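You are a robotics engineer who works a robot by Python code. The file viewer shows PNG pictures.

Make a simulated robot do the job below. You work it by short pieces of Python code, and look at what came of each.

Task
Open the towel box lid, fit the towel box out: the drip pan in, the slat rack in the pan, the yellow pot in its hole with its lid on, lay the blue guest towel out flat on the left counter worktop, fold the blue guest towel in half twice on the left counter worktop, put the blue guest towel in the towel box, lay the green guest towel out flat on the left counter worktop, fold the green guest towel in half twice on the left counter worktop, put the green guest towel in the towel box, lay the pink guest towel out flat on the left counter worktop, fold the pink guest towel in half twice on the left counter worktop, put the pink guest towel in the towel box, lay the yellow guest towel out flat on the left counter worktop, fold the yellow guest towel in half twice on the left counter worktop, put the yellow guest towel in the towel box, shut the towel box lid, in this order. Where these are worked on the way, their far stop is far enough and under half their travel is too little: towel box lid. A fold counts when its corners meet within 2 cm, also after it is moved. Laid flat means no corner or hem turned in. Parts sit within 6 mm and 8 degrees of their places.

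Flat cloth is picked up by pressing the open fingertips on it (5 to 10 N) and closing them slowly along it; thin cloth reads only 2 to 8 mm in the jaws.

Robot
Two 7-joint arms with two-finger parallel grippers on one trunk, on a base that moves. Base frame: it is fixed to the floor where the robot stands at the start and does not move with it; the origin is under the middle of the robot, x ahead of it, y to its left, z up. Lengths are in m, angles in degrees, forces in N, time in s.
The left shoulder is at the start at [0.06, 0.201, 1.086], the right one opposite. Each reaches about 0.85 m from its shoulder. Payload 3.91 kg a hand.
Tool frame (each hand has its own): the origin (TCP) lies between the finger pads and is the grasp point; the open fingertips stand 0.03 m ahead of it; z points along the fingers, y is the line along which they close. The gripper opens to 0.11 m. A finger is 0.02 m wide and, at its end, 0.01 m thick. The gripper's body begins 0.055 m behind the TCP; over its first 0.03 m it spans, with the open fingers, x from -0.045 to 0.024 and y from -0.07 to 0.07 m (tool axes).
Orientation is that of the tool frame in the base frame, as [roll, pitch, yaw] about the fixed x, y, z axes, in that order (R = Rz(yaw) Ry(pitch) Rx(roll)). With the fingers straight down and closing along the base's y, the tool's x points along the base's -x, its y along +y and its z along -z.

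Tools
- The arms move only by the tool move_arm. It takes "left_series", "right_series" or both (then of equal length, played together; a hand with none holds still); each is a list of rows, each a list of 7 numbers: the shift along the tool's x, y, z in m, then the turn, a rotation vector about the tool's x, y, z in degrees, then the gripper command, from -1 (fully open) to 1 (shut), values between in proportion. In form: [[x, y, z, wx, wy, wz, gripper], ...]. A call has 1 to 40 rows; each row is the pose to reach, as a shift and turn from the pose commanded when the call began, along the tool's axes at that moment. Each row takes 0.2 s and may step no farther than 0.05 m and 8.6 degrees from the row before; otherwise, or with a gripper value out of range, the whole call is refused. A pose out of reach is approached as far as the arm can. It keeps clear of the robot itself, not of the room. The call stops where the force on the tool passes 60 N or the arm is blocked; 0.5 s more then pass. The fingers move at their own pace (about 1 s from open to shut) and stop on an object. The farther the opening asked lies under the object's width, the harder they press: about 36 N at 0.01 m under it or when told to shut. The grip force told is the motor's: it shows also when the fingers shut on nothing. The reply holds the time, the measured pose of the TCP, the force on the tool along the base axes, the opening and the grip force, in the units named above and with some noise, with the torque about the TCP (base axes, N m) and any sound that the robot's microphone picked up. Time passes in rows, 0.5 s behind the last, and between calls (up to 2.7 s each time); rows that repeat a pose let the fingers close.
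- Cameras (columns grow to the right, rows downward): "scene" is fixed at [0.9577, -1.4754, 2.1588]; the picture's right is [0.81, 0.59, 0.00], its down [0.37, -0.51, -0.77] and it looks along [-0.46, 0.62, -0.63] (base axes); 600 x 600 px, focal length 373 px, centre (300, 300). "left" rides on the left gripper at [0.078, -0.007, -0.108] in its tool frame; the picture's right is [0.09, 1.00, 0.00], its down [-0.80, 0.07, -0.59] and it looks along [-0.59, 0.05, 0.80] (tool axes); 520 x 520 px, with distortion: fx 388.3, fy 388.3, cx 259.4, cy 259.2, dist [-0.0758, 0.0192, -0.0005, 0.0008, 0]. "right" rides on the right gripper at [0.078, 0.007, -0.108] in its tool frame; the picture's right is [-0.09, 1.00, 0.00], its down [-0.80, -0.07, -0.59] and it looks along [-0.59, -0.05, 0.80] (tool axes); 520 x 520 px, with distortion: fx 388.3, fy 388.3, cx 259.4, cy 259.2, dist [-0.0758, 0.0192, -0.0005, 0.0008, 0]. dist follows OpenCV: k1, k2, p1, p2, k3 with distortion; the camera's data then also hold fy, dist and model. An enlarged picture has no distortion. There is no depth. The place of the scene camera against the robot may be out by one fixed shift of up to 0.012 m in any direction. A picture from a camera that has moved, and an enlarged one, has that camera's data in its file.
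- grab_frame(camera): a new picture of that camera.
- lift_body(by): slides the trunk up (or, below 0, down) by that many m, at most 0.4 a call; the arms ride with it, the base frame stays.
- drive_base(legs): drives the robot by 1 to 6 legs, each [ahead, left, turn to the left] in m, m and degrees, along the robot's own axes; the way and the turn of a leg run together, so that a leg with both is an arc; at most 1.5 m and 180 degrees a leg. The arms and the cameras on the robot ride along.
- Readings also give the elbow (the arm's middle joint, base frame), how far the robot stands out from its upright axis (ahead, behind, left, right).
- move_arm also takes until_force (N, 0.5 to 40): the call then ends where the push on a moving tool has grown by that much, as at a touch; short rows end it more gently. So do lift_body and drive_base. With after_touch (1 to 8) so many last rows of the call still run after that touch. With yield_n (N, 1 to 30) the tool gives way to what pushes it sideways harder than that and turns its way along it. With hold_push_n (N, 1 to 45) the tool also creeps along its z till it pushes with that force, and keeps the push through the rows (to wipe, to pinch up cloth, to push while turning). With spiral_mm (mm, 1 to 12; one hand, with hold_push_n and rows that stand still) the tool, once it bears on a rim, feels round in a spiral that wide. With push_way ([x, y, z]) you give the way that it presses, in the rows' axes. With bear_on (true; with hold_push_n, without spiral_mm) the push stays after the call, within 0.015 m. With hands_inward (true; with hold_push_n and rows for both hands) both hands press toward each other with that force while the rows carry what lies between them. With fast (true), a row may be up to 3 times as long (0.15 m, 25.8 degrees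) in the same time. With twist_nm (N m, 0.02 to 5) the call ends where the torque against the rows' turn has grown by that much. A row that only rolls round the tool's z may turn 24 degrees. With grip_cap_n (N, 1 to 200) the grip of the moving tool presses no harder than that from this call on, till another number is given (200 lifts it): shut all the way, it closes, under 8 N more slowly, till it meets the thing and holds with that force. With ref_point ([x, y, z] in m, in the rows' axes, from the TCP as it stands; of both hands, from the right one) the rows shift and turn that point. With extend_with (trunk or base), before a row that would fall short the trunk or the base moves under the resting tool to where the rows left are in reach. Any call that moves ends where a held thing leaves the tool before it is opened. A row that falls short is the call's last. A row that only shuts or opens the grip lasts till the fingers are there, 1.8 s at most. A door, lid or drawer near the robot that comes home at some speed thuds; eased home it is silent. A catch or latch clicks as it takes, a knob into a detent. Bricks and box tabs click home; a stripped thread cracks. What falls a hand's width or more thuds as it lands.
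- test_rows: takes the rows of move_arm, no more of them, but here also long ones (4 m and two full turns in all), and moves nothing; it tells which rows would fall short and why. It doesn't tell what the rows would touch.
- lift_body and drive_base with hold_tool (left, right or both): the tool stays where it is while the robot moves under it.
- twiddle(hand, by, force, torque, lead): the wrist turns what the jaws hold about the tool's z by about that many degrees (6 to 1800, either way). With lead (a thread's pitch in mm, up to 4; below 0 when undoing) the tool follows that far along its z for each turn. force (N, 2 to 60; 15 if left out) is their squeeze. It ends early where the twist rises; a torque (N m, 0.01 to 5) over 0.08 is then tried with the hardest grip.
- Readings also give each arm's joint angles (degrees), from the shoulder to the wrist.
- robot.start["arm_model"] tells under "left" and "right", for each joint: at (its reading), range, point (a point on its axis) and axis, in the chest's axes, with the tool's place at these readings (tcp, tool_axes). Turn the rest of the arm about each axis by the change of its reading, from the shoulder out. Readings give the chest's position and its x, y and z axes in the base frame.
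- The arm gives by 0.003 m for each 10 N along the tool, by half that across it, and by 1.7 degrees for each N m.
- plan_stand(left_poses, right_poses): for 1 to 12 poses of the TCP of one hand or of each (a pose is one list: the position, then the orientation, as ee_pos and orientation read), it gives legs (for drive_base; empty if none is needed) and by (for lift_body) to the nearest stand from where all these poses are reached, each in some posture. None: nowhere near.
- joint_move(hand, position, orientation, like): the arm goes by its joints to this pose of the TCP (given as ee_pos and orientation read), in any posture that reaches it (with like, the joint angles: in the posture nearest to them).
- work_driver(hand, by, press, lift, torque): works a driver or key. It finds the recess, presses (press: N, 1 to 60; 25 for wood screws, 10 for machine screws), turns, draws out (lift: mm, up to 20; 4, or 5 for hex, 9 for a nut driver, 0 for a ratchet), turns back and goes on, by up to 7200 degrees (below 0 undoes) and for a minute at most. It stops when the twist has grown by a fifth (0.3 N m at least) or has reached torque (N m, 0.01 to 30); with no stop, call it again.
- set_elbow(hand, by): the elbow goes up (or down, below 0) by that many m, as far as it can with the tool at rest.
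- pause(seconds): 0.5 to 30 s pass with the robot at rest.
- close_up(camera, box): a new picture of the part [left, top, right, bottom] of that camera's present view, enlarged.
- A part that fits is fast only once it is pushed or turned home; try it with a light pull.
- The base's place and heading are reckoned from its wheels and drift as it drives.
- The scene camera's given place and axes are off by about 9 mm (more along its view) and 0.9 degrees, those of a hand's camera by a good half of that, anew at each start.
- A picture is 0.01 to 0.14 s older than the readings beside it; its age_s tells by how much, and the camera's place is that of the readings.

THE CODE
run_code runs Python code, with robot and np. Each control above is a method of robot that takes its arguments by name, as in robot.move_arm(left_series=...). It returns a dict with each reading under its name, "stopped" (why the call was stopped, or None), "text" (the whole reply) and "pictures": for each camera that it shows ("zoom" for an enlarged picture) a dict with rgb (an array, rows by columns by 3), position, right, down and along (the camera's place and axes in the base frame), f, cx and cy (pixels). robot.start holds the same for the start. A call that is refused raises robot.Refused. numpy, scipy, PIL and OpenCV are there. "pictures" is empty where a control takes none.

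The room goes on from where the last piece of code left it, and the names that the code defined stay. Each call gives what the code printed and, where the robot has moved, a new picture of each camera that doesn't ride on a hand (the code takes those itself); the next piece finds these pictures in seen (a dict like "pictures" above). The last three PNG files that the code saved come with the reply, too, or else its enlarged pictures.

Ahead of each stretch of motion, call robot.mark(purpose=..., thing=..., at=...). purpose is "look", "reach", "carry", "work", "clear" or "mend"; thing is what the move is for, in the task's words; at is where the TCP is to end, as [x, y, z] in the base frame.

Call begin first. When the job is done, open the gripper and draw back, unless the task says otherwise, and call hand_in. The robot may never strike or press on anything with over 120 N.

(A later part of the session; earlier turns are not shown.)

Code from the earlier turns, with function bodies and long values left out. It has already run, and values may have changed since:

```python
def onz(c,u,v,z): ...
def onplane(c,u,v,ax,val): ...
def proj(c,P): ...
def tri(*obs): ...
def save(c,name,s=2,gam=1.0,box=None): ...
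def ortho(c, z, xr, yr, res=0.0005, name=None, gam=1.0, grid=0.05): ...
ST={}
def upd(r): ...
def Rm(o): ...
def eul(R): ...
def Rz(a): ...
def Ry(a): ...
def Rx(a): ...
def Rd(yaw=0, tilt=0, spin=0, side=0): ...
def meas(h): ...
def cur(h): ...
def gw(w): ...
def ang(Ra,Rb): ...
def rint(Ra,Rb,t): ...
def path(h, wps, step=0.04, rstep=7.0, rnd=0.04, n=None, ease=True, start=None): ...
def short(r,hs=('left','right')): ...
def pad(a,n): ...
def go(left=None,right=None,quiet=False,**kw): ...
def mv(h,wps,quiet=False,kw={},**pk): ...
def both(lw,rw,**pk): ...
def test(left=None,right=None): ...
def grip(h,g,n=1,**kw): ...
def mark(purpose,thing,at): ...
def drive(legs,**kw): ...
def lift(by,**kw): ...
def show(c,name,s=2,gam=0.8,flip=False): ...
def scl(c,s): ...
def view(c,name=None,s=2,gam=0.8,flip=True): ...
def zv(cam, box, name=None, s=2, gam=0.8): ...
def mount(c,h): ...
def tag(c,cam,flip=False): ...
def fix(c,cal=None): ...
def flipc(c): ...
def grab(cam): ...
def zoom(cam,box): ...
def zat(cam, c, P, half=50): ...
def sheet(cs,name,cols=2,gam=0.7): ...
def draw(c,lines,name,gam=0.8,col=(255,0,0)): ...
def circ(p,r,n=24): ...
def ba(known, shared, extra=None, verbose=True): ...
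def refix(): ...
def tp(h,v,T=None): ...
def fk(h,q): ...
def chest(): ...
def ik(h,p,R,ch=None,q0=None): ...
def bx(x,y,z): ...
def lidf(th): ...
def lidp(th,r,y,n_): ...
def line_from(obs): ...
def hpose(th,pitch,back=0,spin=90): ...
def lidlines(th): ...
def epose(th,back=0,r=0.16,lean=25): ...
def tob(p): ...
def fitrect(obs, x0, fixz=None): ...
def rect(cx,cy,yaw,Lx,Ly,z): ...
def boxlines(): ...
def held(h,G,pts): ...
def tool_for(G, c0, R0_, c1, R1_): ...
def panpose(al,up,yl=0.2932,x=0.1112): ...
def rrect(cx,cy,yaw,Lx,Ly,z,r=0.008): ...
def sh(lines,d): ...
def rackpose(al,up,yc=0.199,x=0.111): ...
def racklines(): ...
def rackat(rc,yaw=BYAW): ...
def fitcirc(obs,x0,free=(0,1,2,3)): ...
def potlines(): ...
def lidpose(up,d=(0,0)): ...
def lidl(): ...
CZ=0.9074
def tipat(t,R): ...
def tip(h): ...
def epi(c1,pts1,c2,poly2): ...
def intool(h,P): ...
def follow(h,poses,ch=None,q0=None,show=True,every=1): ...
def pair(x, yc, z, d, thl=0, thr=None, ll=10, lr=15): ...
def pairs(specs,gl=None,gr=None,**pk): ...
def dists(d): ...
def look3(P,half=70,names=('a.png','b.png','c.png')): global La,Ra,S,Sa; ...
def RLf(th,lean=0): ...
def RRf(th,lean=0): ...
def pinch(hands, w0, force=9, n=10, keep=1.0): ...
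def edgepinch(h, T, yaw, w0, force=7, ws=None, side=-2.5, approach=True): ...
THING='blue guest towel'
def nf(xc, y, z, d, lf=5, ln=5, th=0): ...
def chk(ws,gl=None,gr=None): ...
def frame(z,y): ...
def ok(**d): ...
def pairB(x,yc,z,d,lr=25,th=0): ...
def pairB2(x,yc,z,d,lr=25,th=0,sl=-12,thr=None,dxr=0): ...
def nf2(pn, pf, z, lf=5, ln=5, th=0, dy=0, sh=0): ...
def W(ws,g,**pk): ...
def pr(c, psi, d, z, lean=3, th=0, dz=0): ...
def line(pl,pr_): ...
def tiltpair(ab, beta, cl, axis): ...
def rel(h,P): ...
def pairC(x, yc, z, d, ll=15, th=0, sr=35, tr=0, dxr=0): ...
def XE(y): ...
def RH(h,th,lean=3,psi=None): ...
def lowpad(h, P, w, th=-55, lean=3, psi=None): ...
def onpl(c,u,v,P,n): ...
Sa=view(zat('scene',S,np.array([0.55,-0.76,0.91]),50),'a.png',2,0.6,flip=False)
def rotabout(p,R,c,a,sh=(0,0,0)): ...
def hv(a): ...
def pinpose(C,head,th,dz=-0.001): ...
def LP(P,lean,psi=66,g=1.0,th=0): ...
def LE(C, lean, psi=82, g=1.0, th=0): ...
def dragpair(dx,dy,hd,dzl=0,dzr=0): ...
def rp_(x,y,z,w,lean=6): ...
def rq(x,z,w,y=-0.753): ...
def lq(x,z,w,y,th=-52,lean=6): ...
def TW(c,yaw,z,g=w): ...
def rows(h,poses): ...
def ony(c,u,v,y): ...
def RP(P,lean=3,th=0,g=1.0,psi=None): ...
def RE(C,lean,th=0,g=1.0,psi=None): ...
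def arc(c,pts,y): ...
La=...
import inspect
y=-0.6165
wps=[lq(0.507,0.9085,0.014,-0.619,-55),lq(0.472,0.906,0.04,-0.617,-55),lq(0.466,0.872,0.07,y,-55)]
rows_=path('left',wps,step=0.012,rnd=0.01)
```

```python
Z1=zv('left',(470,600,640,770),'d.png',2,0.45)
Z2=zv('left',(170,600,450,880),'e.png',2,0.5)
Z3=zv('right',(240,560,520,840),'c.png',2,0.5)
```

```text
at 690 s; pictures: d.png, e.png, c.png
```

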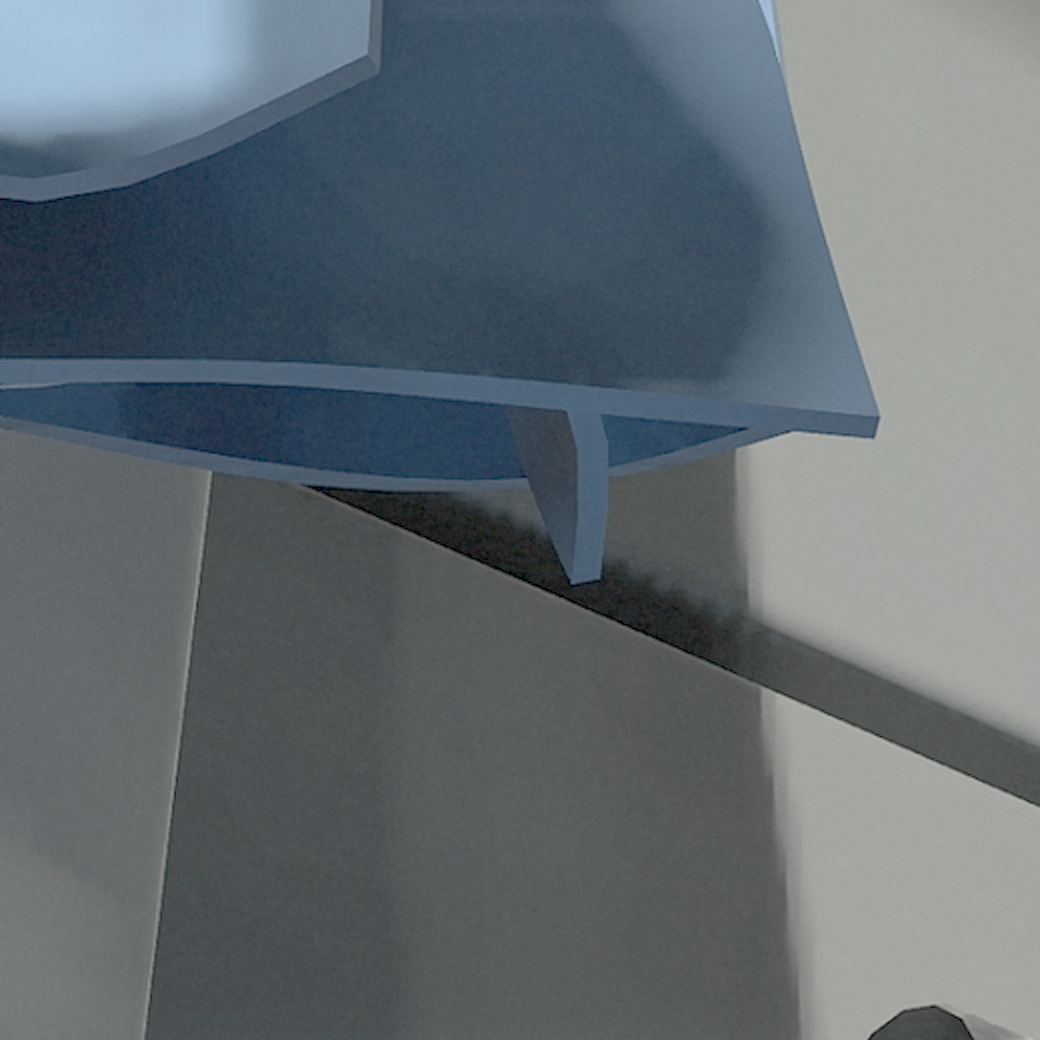

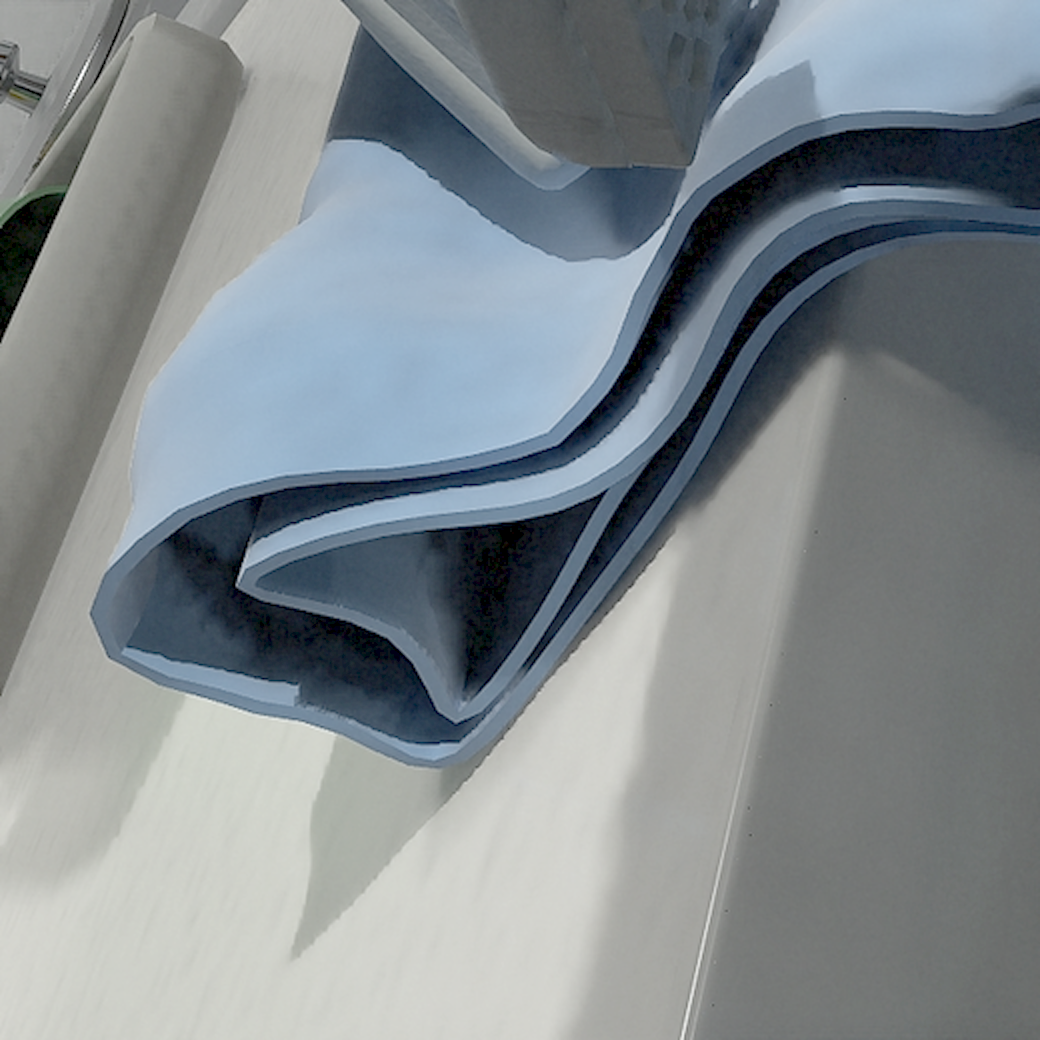

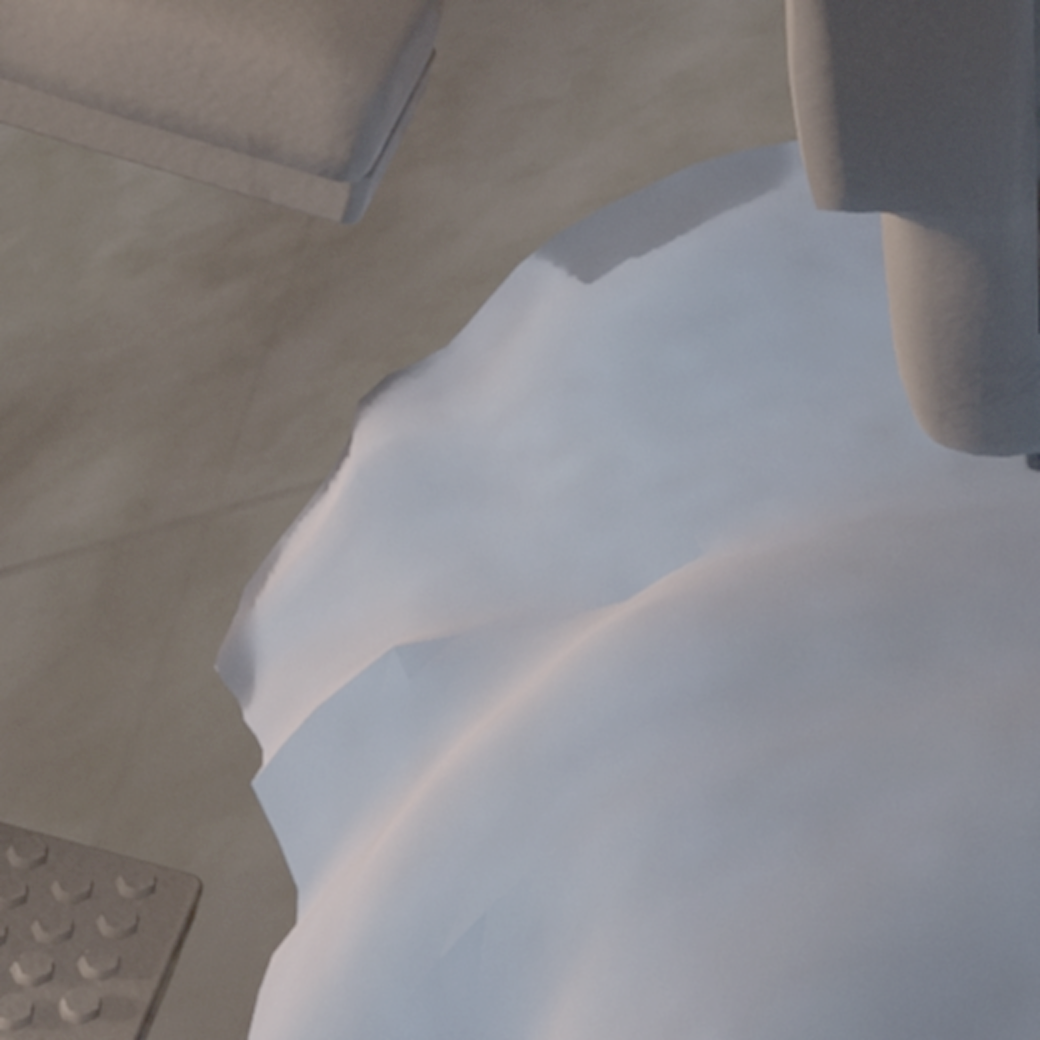

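```python
mark('reach',THING,[0.495,-0.614,0.91])
pr0,Rr0=cur('right')
y=-0.615
lw=[lq(0.470,0.858,0.086,y,-55),lq(0.497,0.859,0.086,y,-55)]
rw=[(pr0+[0.004,0,0],Rr0,1.0),(pr0+[0.010,0,0],Rr0,1.0)]
d=both(lw,rw,step=0.008,rnd=0.008)
test(**d)
r=go(**d)
La0=La
look3([0.54,-0.66,0.91],70)
Z1=zv('left',(330,400,750,820),'d.png',2,0.5)
```

```text
every row is in reach
t=692.1 stop=None
 l p=[0.4977, -0.611, 0.911] o=[124.6, 3.2, 82.9] F=[-0.3, 0.4, 0.1] M=[-0.03, 0.0, -0.02] w=0.0857 gf=0.0 q=[-42.2, 54.5, -9.6, 130.0, -143.3, 53.6, 80.1]
 r p=[0.5615, -0.6571, 0.9438] o=[164.8, 29.3, -99.7] F=[-0.8, 0.6, 2.2] M=[-0.05, 0.02, 0.03] w=0.0000 gf=28.2 q=[-21.3, 51.8, -20.3, 82.4, 31.7, 62.3, -95.8]
  >> left joints allow a turn about the tool's z of: [300.0, -170.0] | right joints allow a turn about the tool's z of: [280.0, -130.0]
at 692 s; pictures: scene, b.png, c.png, d.png
```

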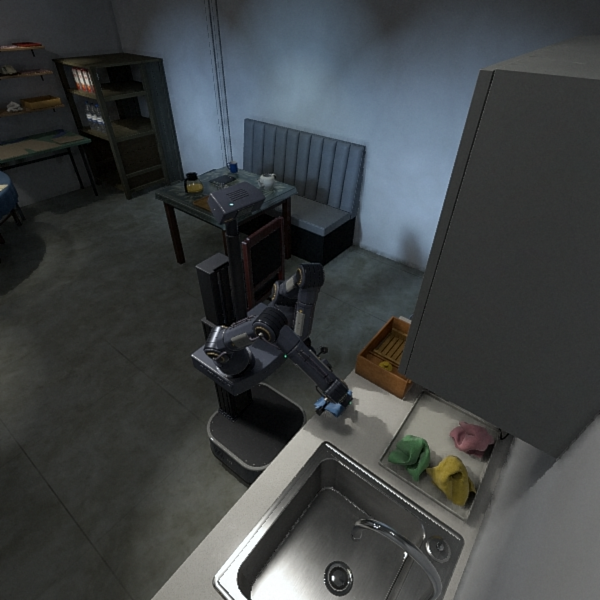

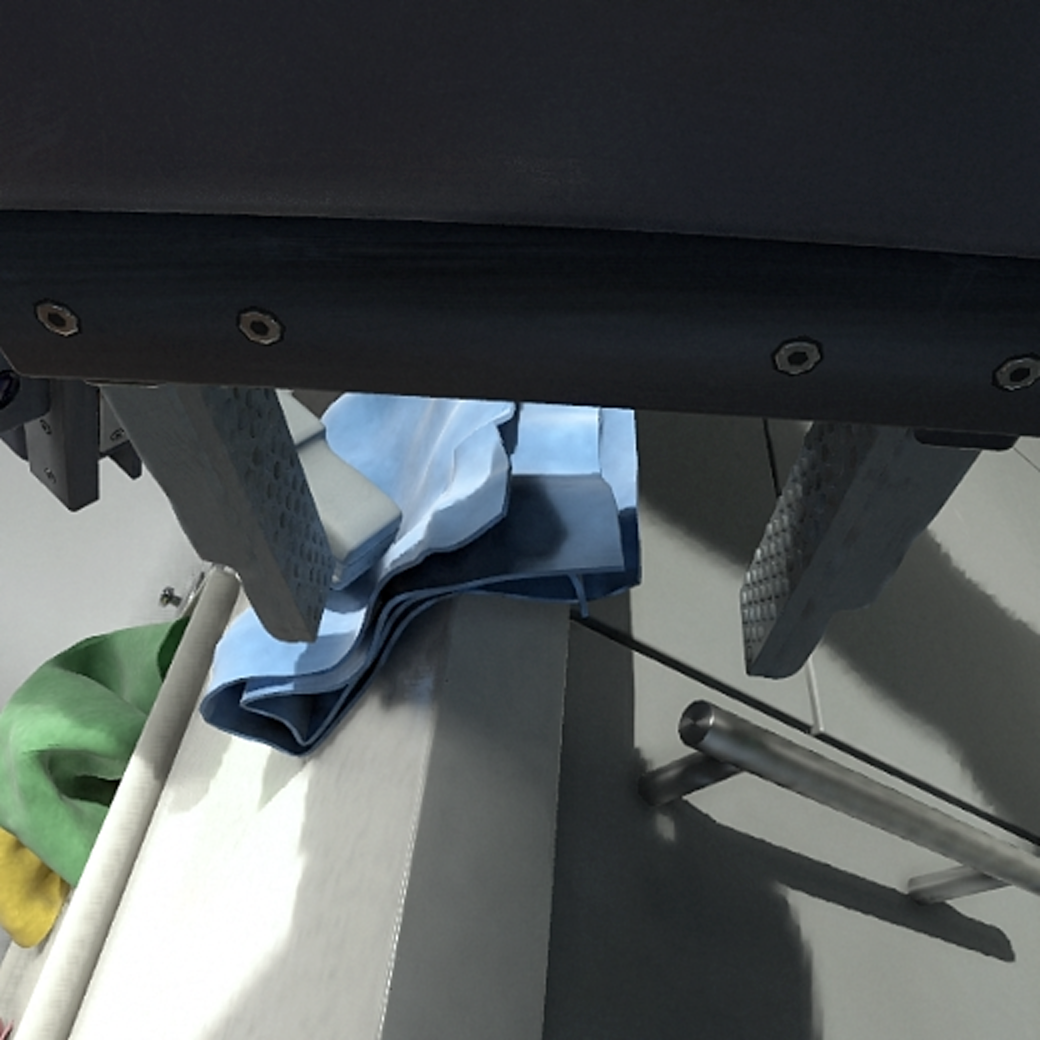

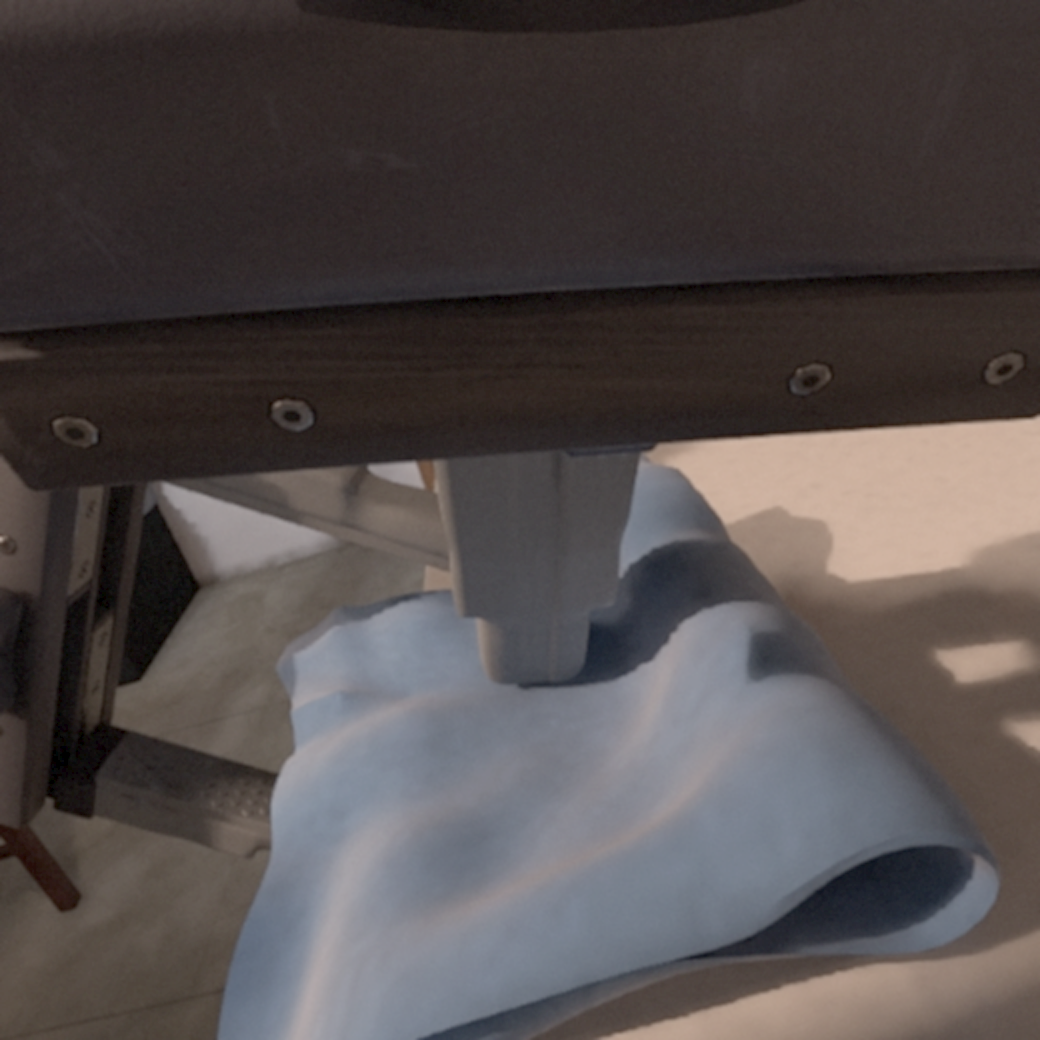

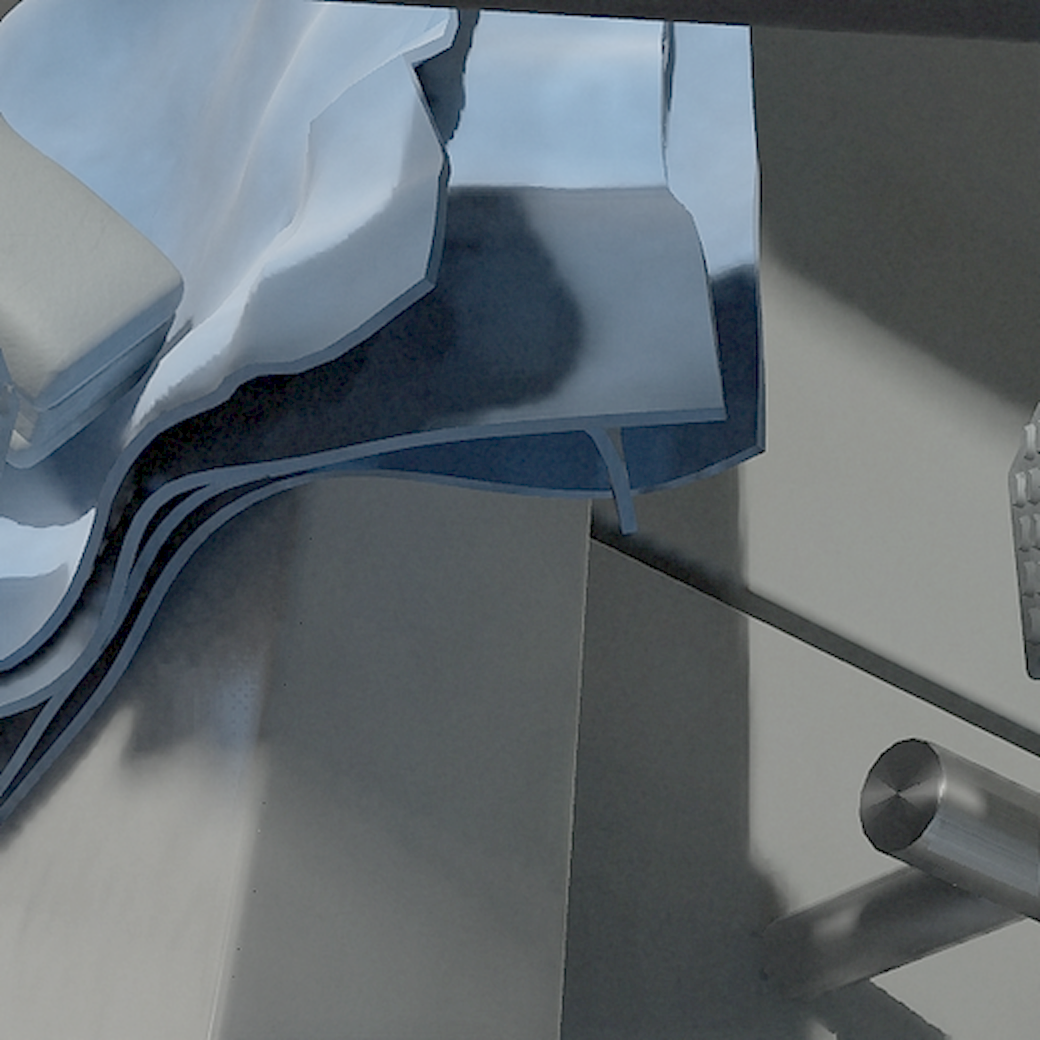

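```python
p=onz(Z1,295,482,CZ); print(p,XE(p[1]))
for yy in(-0.612,-0.62,-0.628):
    print(yy,[ony(Z1,u,v,yy)[[0,2]] for u,v in((432,285),(724,415),(630,533),(765,450))])
print(proj(Z1,[[XE(yy),yy,CZ] for yy in(-0.6,-0.61,-0.62,-0.63)]))
print(tip('right'))
```

```text
[ 0.5351 -0.6227  0.9074] 0.526068348986268
-0.612 [array([0.4975, 0.9177]), array([0.4951, 0.8928]), array([0.5109, 0.8891]), array([0.4962, 0.8878])]
-0.62 [array([0.5046, 0.9135]), array([0.502 , 0.8865]), array([0.5191, 0.8824]), array([0.5032, 0.881 ])]
-0.628 [array([0.5117, 0.9093]), array([0.5089, 0.8802]), array([0.5274, 0.8758]), array([0.5102, 0.8743])]
[[312.8303 661.8633]
 [330.2947 554.4225]
 [346.2996 455.9607]
 [361.0206 365.3975]]
[ 0.5561 -0.6418  0.9186]
at 692 s; pictures: none, as the robot has not moved
```

```python
y=-0.622
wps=[lq(0.5165,0.862,0.091,y,-55,12),lq(0.5165,0.871,0.083,y,-55,12),lq(0.5115,0.880,0.075,y-0.001,-55,12),lq(0.509,0.892,0.062,y-0.003,-55,12),lq(0.509,0.903,0.05,y-0.004,-55,12)]
P=path('left',wps,step=0.006,rnd=0.004)
test(left=P)
r=go(left=P)
look3([0.54,-0.66,0.91],70)
Z1=zv('left',(360,380,760,780),'d.png',2,0.5)
```

```text
every row is in reach
t=694.7 stop=None
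 l p=[0.4998, -0.6187, 0.9398] o=[124.2, 6.5, 77.8] F=[0.1, 0.6, -0.1] M=[-0.03, 0.01, -0.07] w=0.0500 gf=0.1 q=[-39.5, 47.6, -8.5, 131.6, -150.4, 49.3, 79.5]
  >> left joints allow a turn about the tool's z of: [280.0, -180.0]
at 695 s; pictures: scene, b.png, c.png, d.png
```

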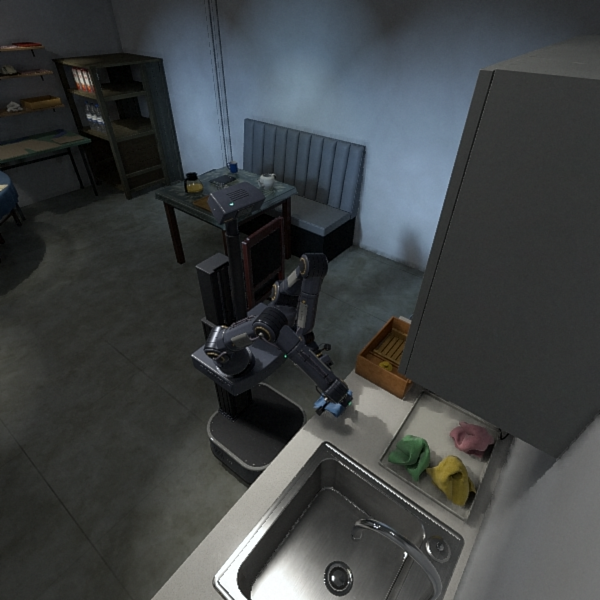

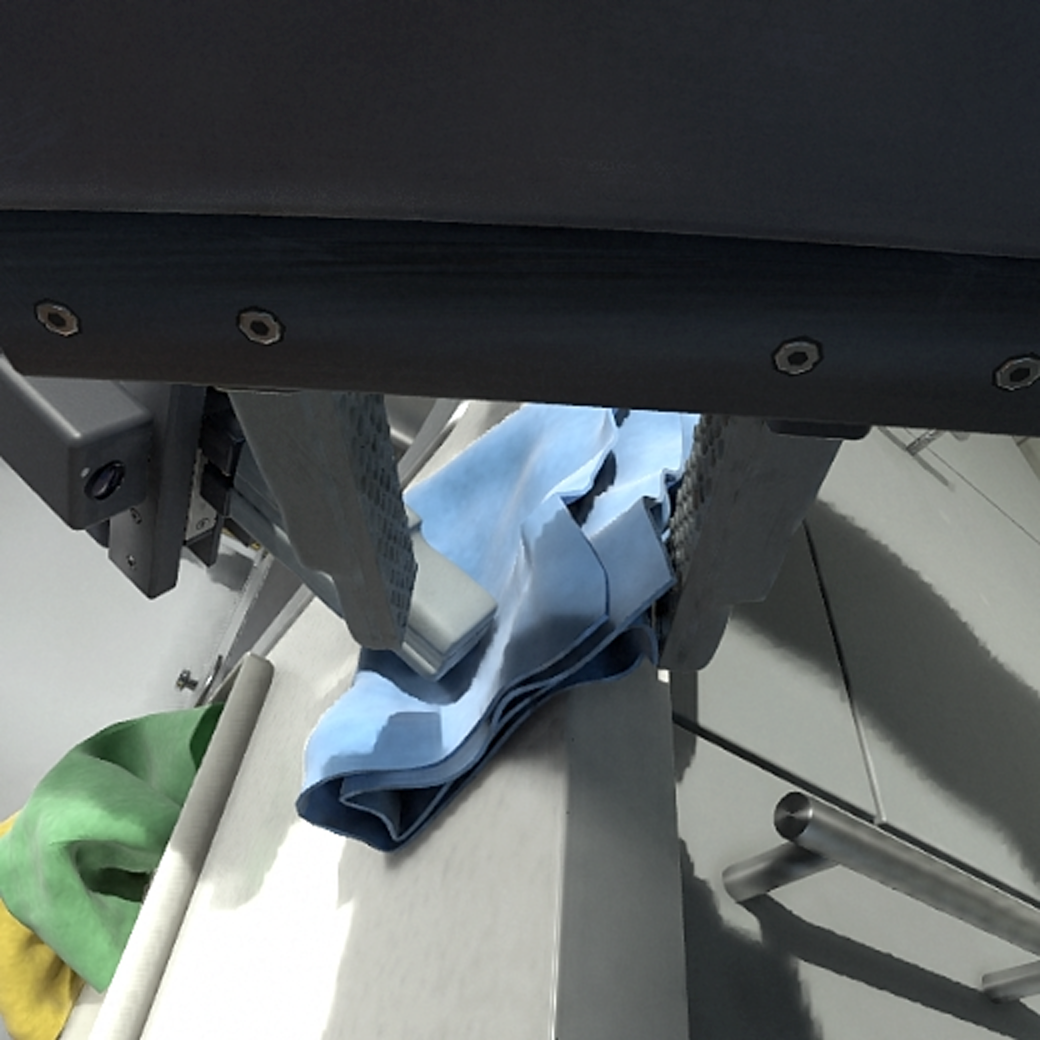

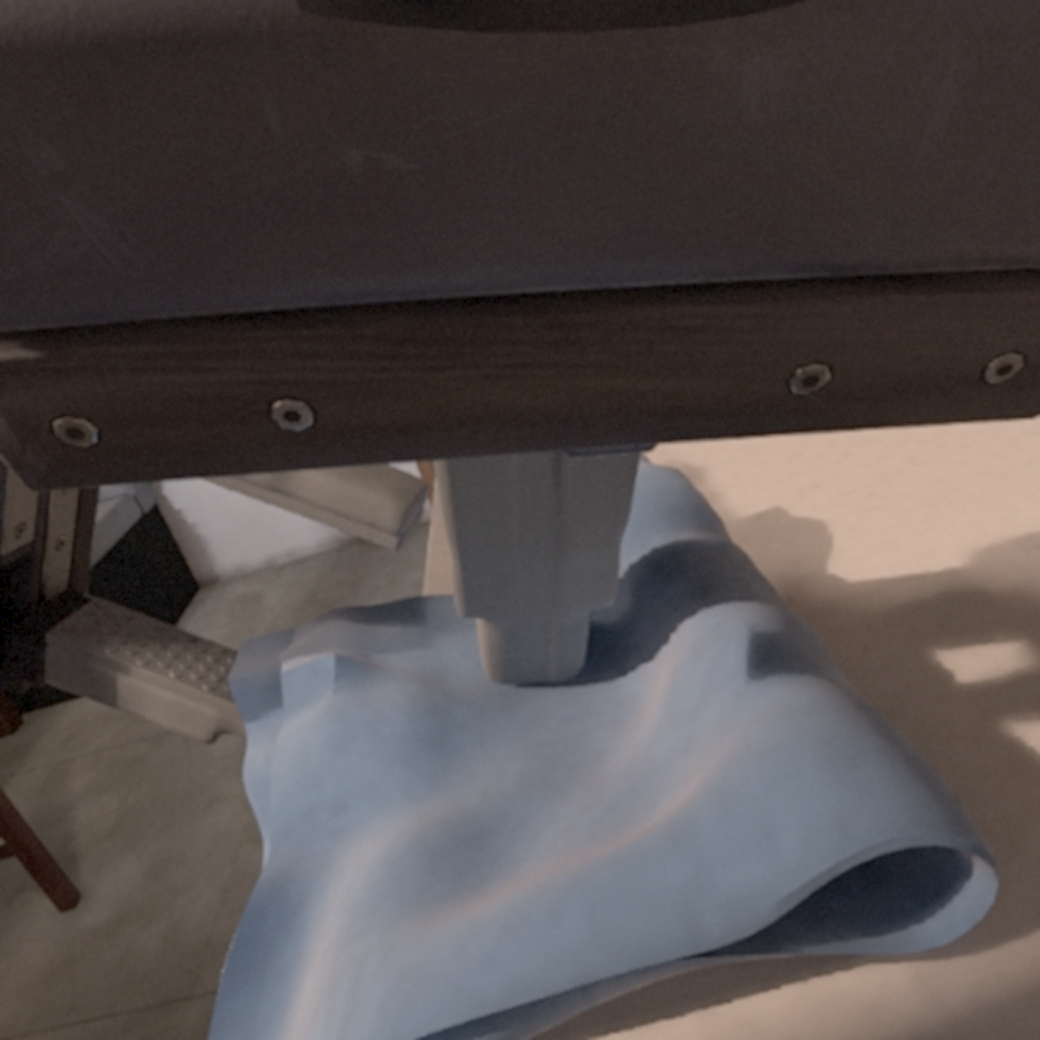

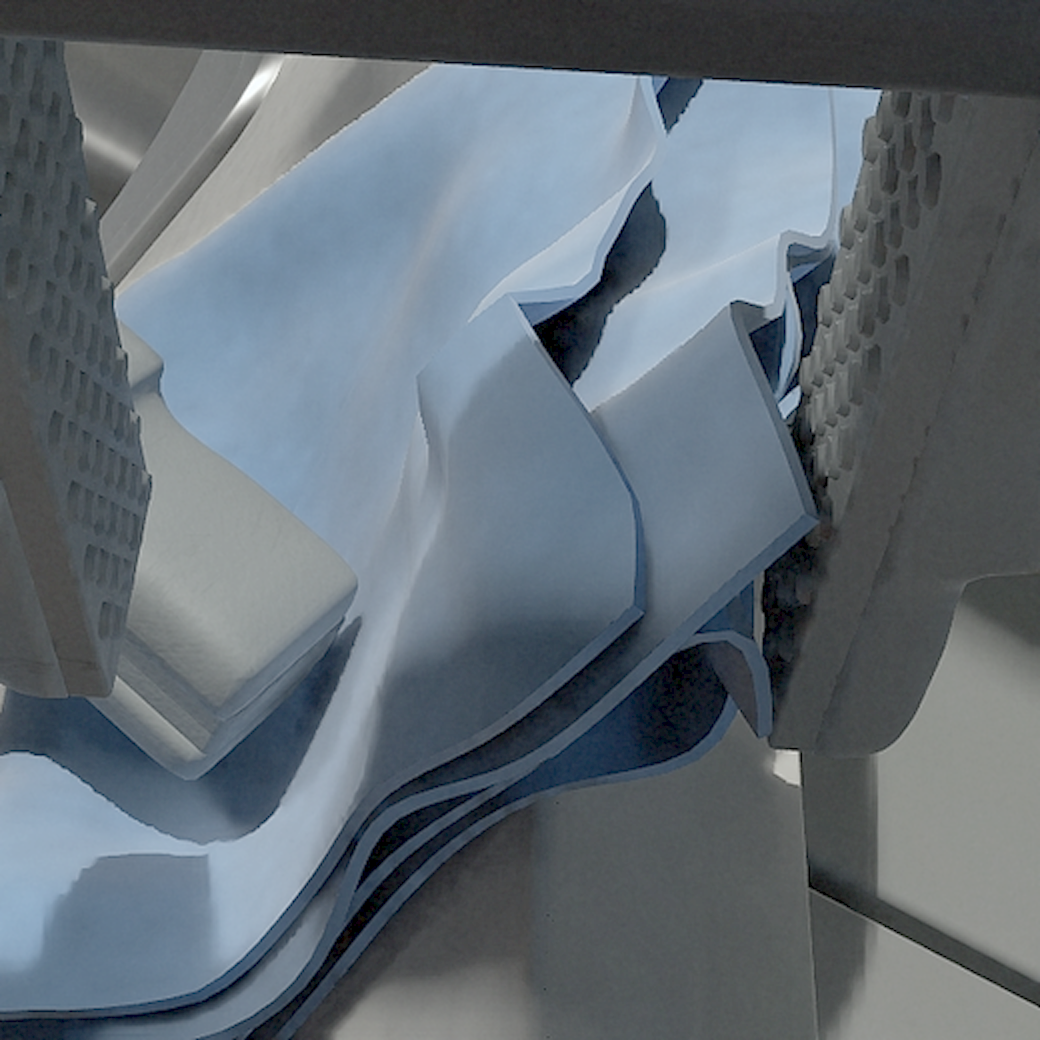

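```python
for th in(-65,-72,-80,-88):
    for lean in (12,25):
        wps=[lq(0.497,0.908,0.04,-0.624,th,lean)]
        print(th,lean,end=' '); test(left=path('left',wps))
print(robot.start['arm_model']['left'])
```

```text
-65 12 every row is in reach
-65 25 left hand would fall short: row 3, 4 (row 3: joint 5 at its end (1 is at the shoulder); short by 0.005 m and 4.0 degrees; another posture of the arm reaches the last pose; with extend_with the robot looks for a place from which the rows are in reach)
-72 12 every row is in reach
-72 25 left hand would fall short: row 3, 4, 5 (row 3: joint 5 at its end (1 is at the shoulder); short by 0.005 m and 5.0 degrees; another posture of the arm reaches the last pose; with extend_with the robot looks for a place from which the rows are in reach)
-80 12 every row is in reach
-80 25 left hand would fall short: row 3, 4, 5, 6 (row 3: joint 5 at its end (1 is at the shoulder); short by 0.003 m and 3.0 degrees; another posture of the arm reaches the last pose; with extend_with the robot looks for a place from which the rows are in reach)
-88 12 every row is in reach
-88 25 every row is in reach
{'at': [15.02, 27.02, 0.02, 67.4, -19.59, 80.67, -12.67], 'range': [[-129.0, 129.0], [-84.0, 118.0], [-147.0, 147.0], [2.0, 152.0], [-164.0, 164.0], [-115.0, 115.0], [-172.0, 172.0]], 'point': [[0.0581, 0.1461, -0.1508], [0.0577, 0.2012, 0.0004], [0.1021, 0.2434, 0.0812], [0.2055, 0.3418, 0.2699], [0.3017, 0.3634, 0.254], [0.5061, 0.4093, 0.2203], [0.5063, 0.4093, 0.1503]], 'axis': [[-0.002, 0.3428, 0.9394], [-0.2585, 0.9073, -0.3316], [-0.4372, -0.416, -0.7974], [-0.2582, 0.9073, -0.3317], [-0.9634, -0.2161, 0.1589], [-0.219, 0.9757, -0.0007], [-0.0033, -0.0001, 1.0]], 'slides': [False, False, False, False, False, False, False], 'tcp': [0.5068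, 0.4093, 0.0153], 'tool_axes': [[-1.0, 0.0003, -0.0033], [0.0003, 1.0, 0.0001], [0.0033, 0.0001, -1.0]]}
at 695 s; pictures: scene
```

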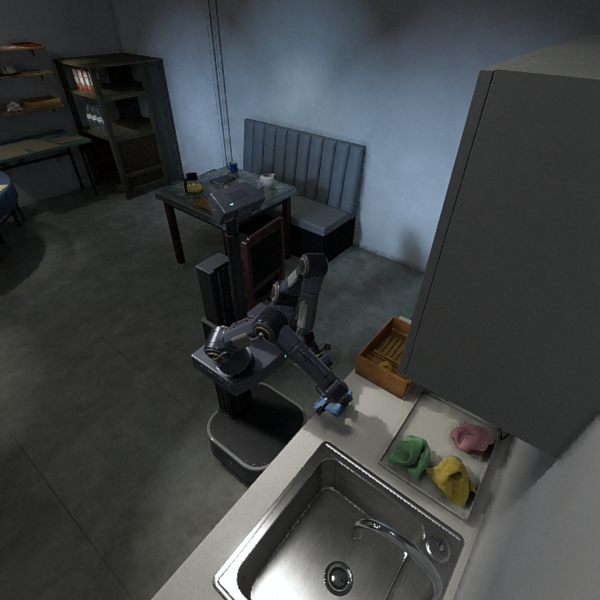

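```python
wps=[lq(0.503,0.9055,0.05,-0.623,-68,12),lq(0.4975,0.908,0.05,-0.6225,-84,10)]
P=path('left',wps,step=0.006,rstep=5,rnd=0.004)
test(left=P)
r=go(left=P)
look3([0.54,-0.66,0.91],70)
Z1=zv('left',(420,420,780,780),'d.png',2,0.5)
```

```text
every row is in reach
t=696.8 stop=None
 l p=[0.4714, -0.6163, 0.9357] o=[95.3, 0.7, 77.8] F=[0.1, 0.5, -0.2] M=[0.01, -0.02, -0.06] w=0.0500 gf=0.0 q=[-47.5, 73.5, -10.7, 133.9, -146.0, 98.1, 94.5]
  >> left joints allow a turn about the tool's z of: [100.0, -100.0]
at 697 s; pictures: scene, b.png, c.png, d.png
```

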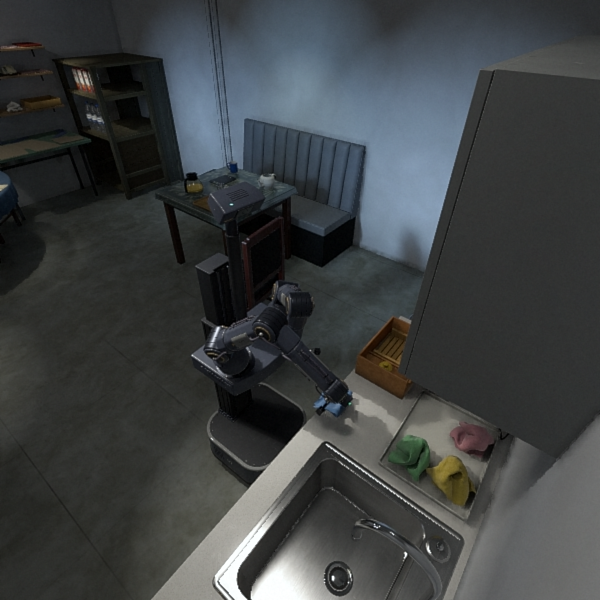

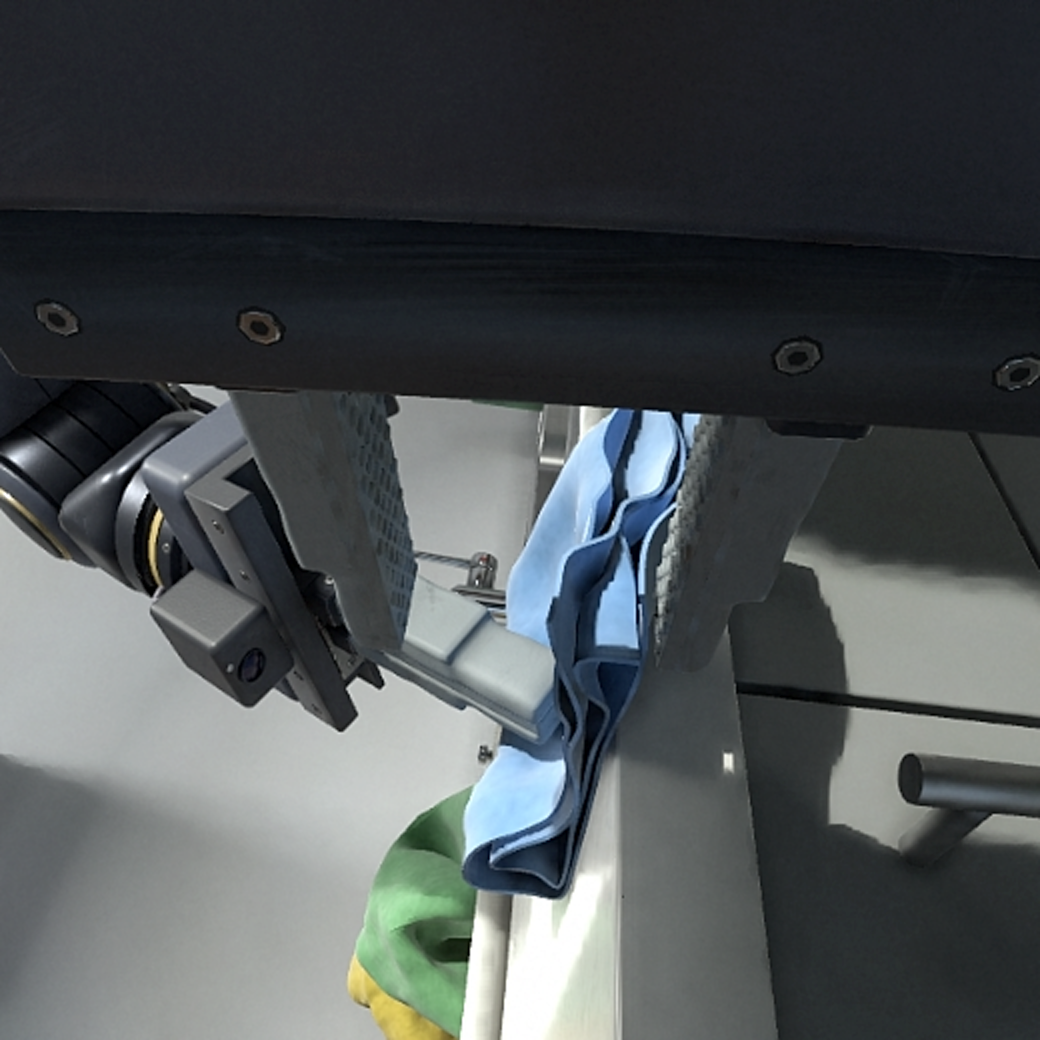

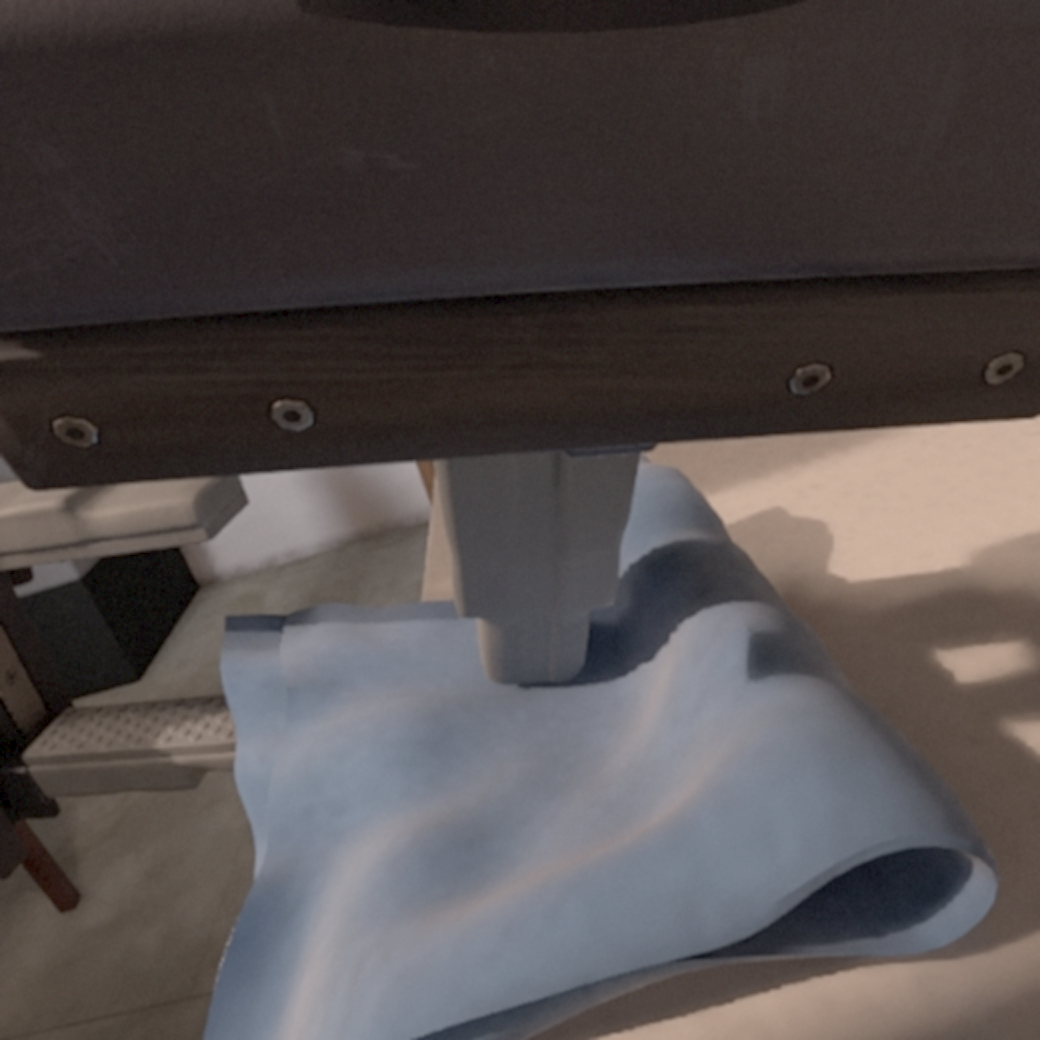

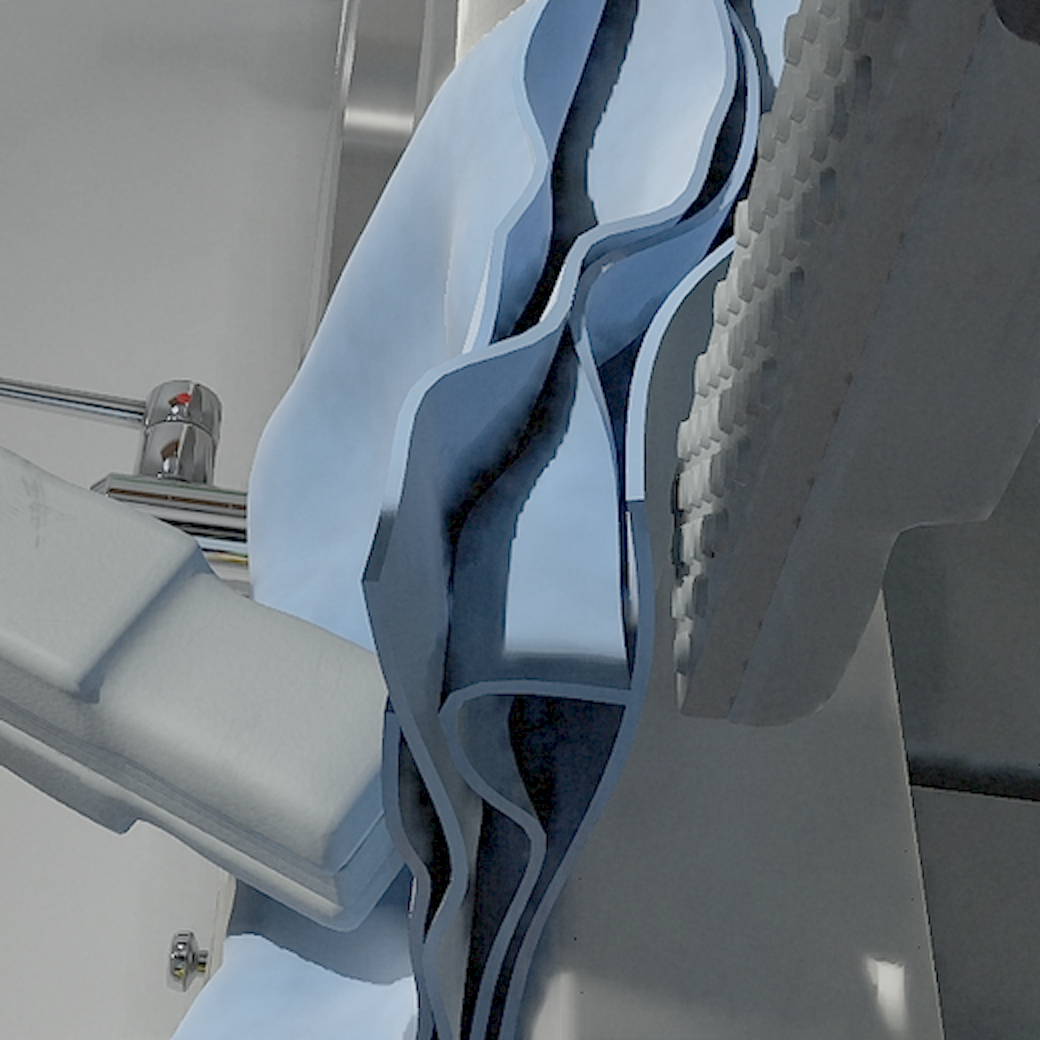

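```python
mark('mend',THING,[0.49,-0.61,0.91])
wps=[lq(0.499,0.888,0.06,-0.621,-86,10),lq(0.505,0.868,0.075,-0.614,-88,8),lq(0.517,0.866,0.078,-0.610,-88,8)]
P=path('left',wps,step=0.008,rstep=5,rnd=0.006)
test(left=P)
r=go(left=P)
look3([0.54,-0.66,0.91],70)
Z1=zv('left',(420,380,820,780),'d.png',2,0.5)
```

```text
left hand would fall short: row 2, 3, 4, 5, 6, 7 (row 2: the arm would meet the robot's body; short by 0.006 m and 1.0 degrees; another posture of the arm reaches the last pose; with extend_with the robot looks for a place from which the rows are in reach)
t=697.3 stop=None
 l p=[0.4715, -0.6151, 0.9288] o=[94.7, 0.5, 77.7] F=[-0.1, 0.5, 0.3] M=[0.01, 0.04, -0.06] w=0.0580 gf=0.1 q=[-48.6, 75.7, -12.1, 133.2, -145.4, 98.7, 96.6]
  >> left hand out of reach, approached as far as the arm can: row 2 (row 2: the arm would meet the robot's body; short by 0.006 m and 1.0 degrees) | left joints allow a turn about the tool's z of: [80.0, -100.0]
at 697 s; pictures: scene, b.png, c.png, d.png
```

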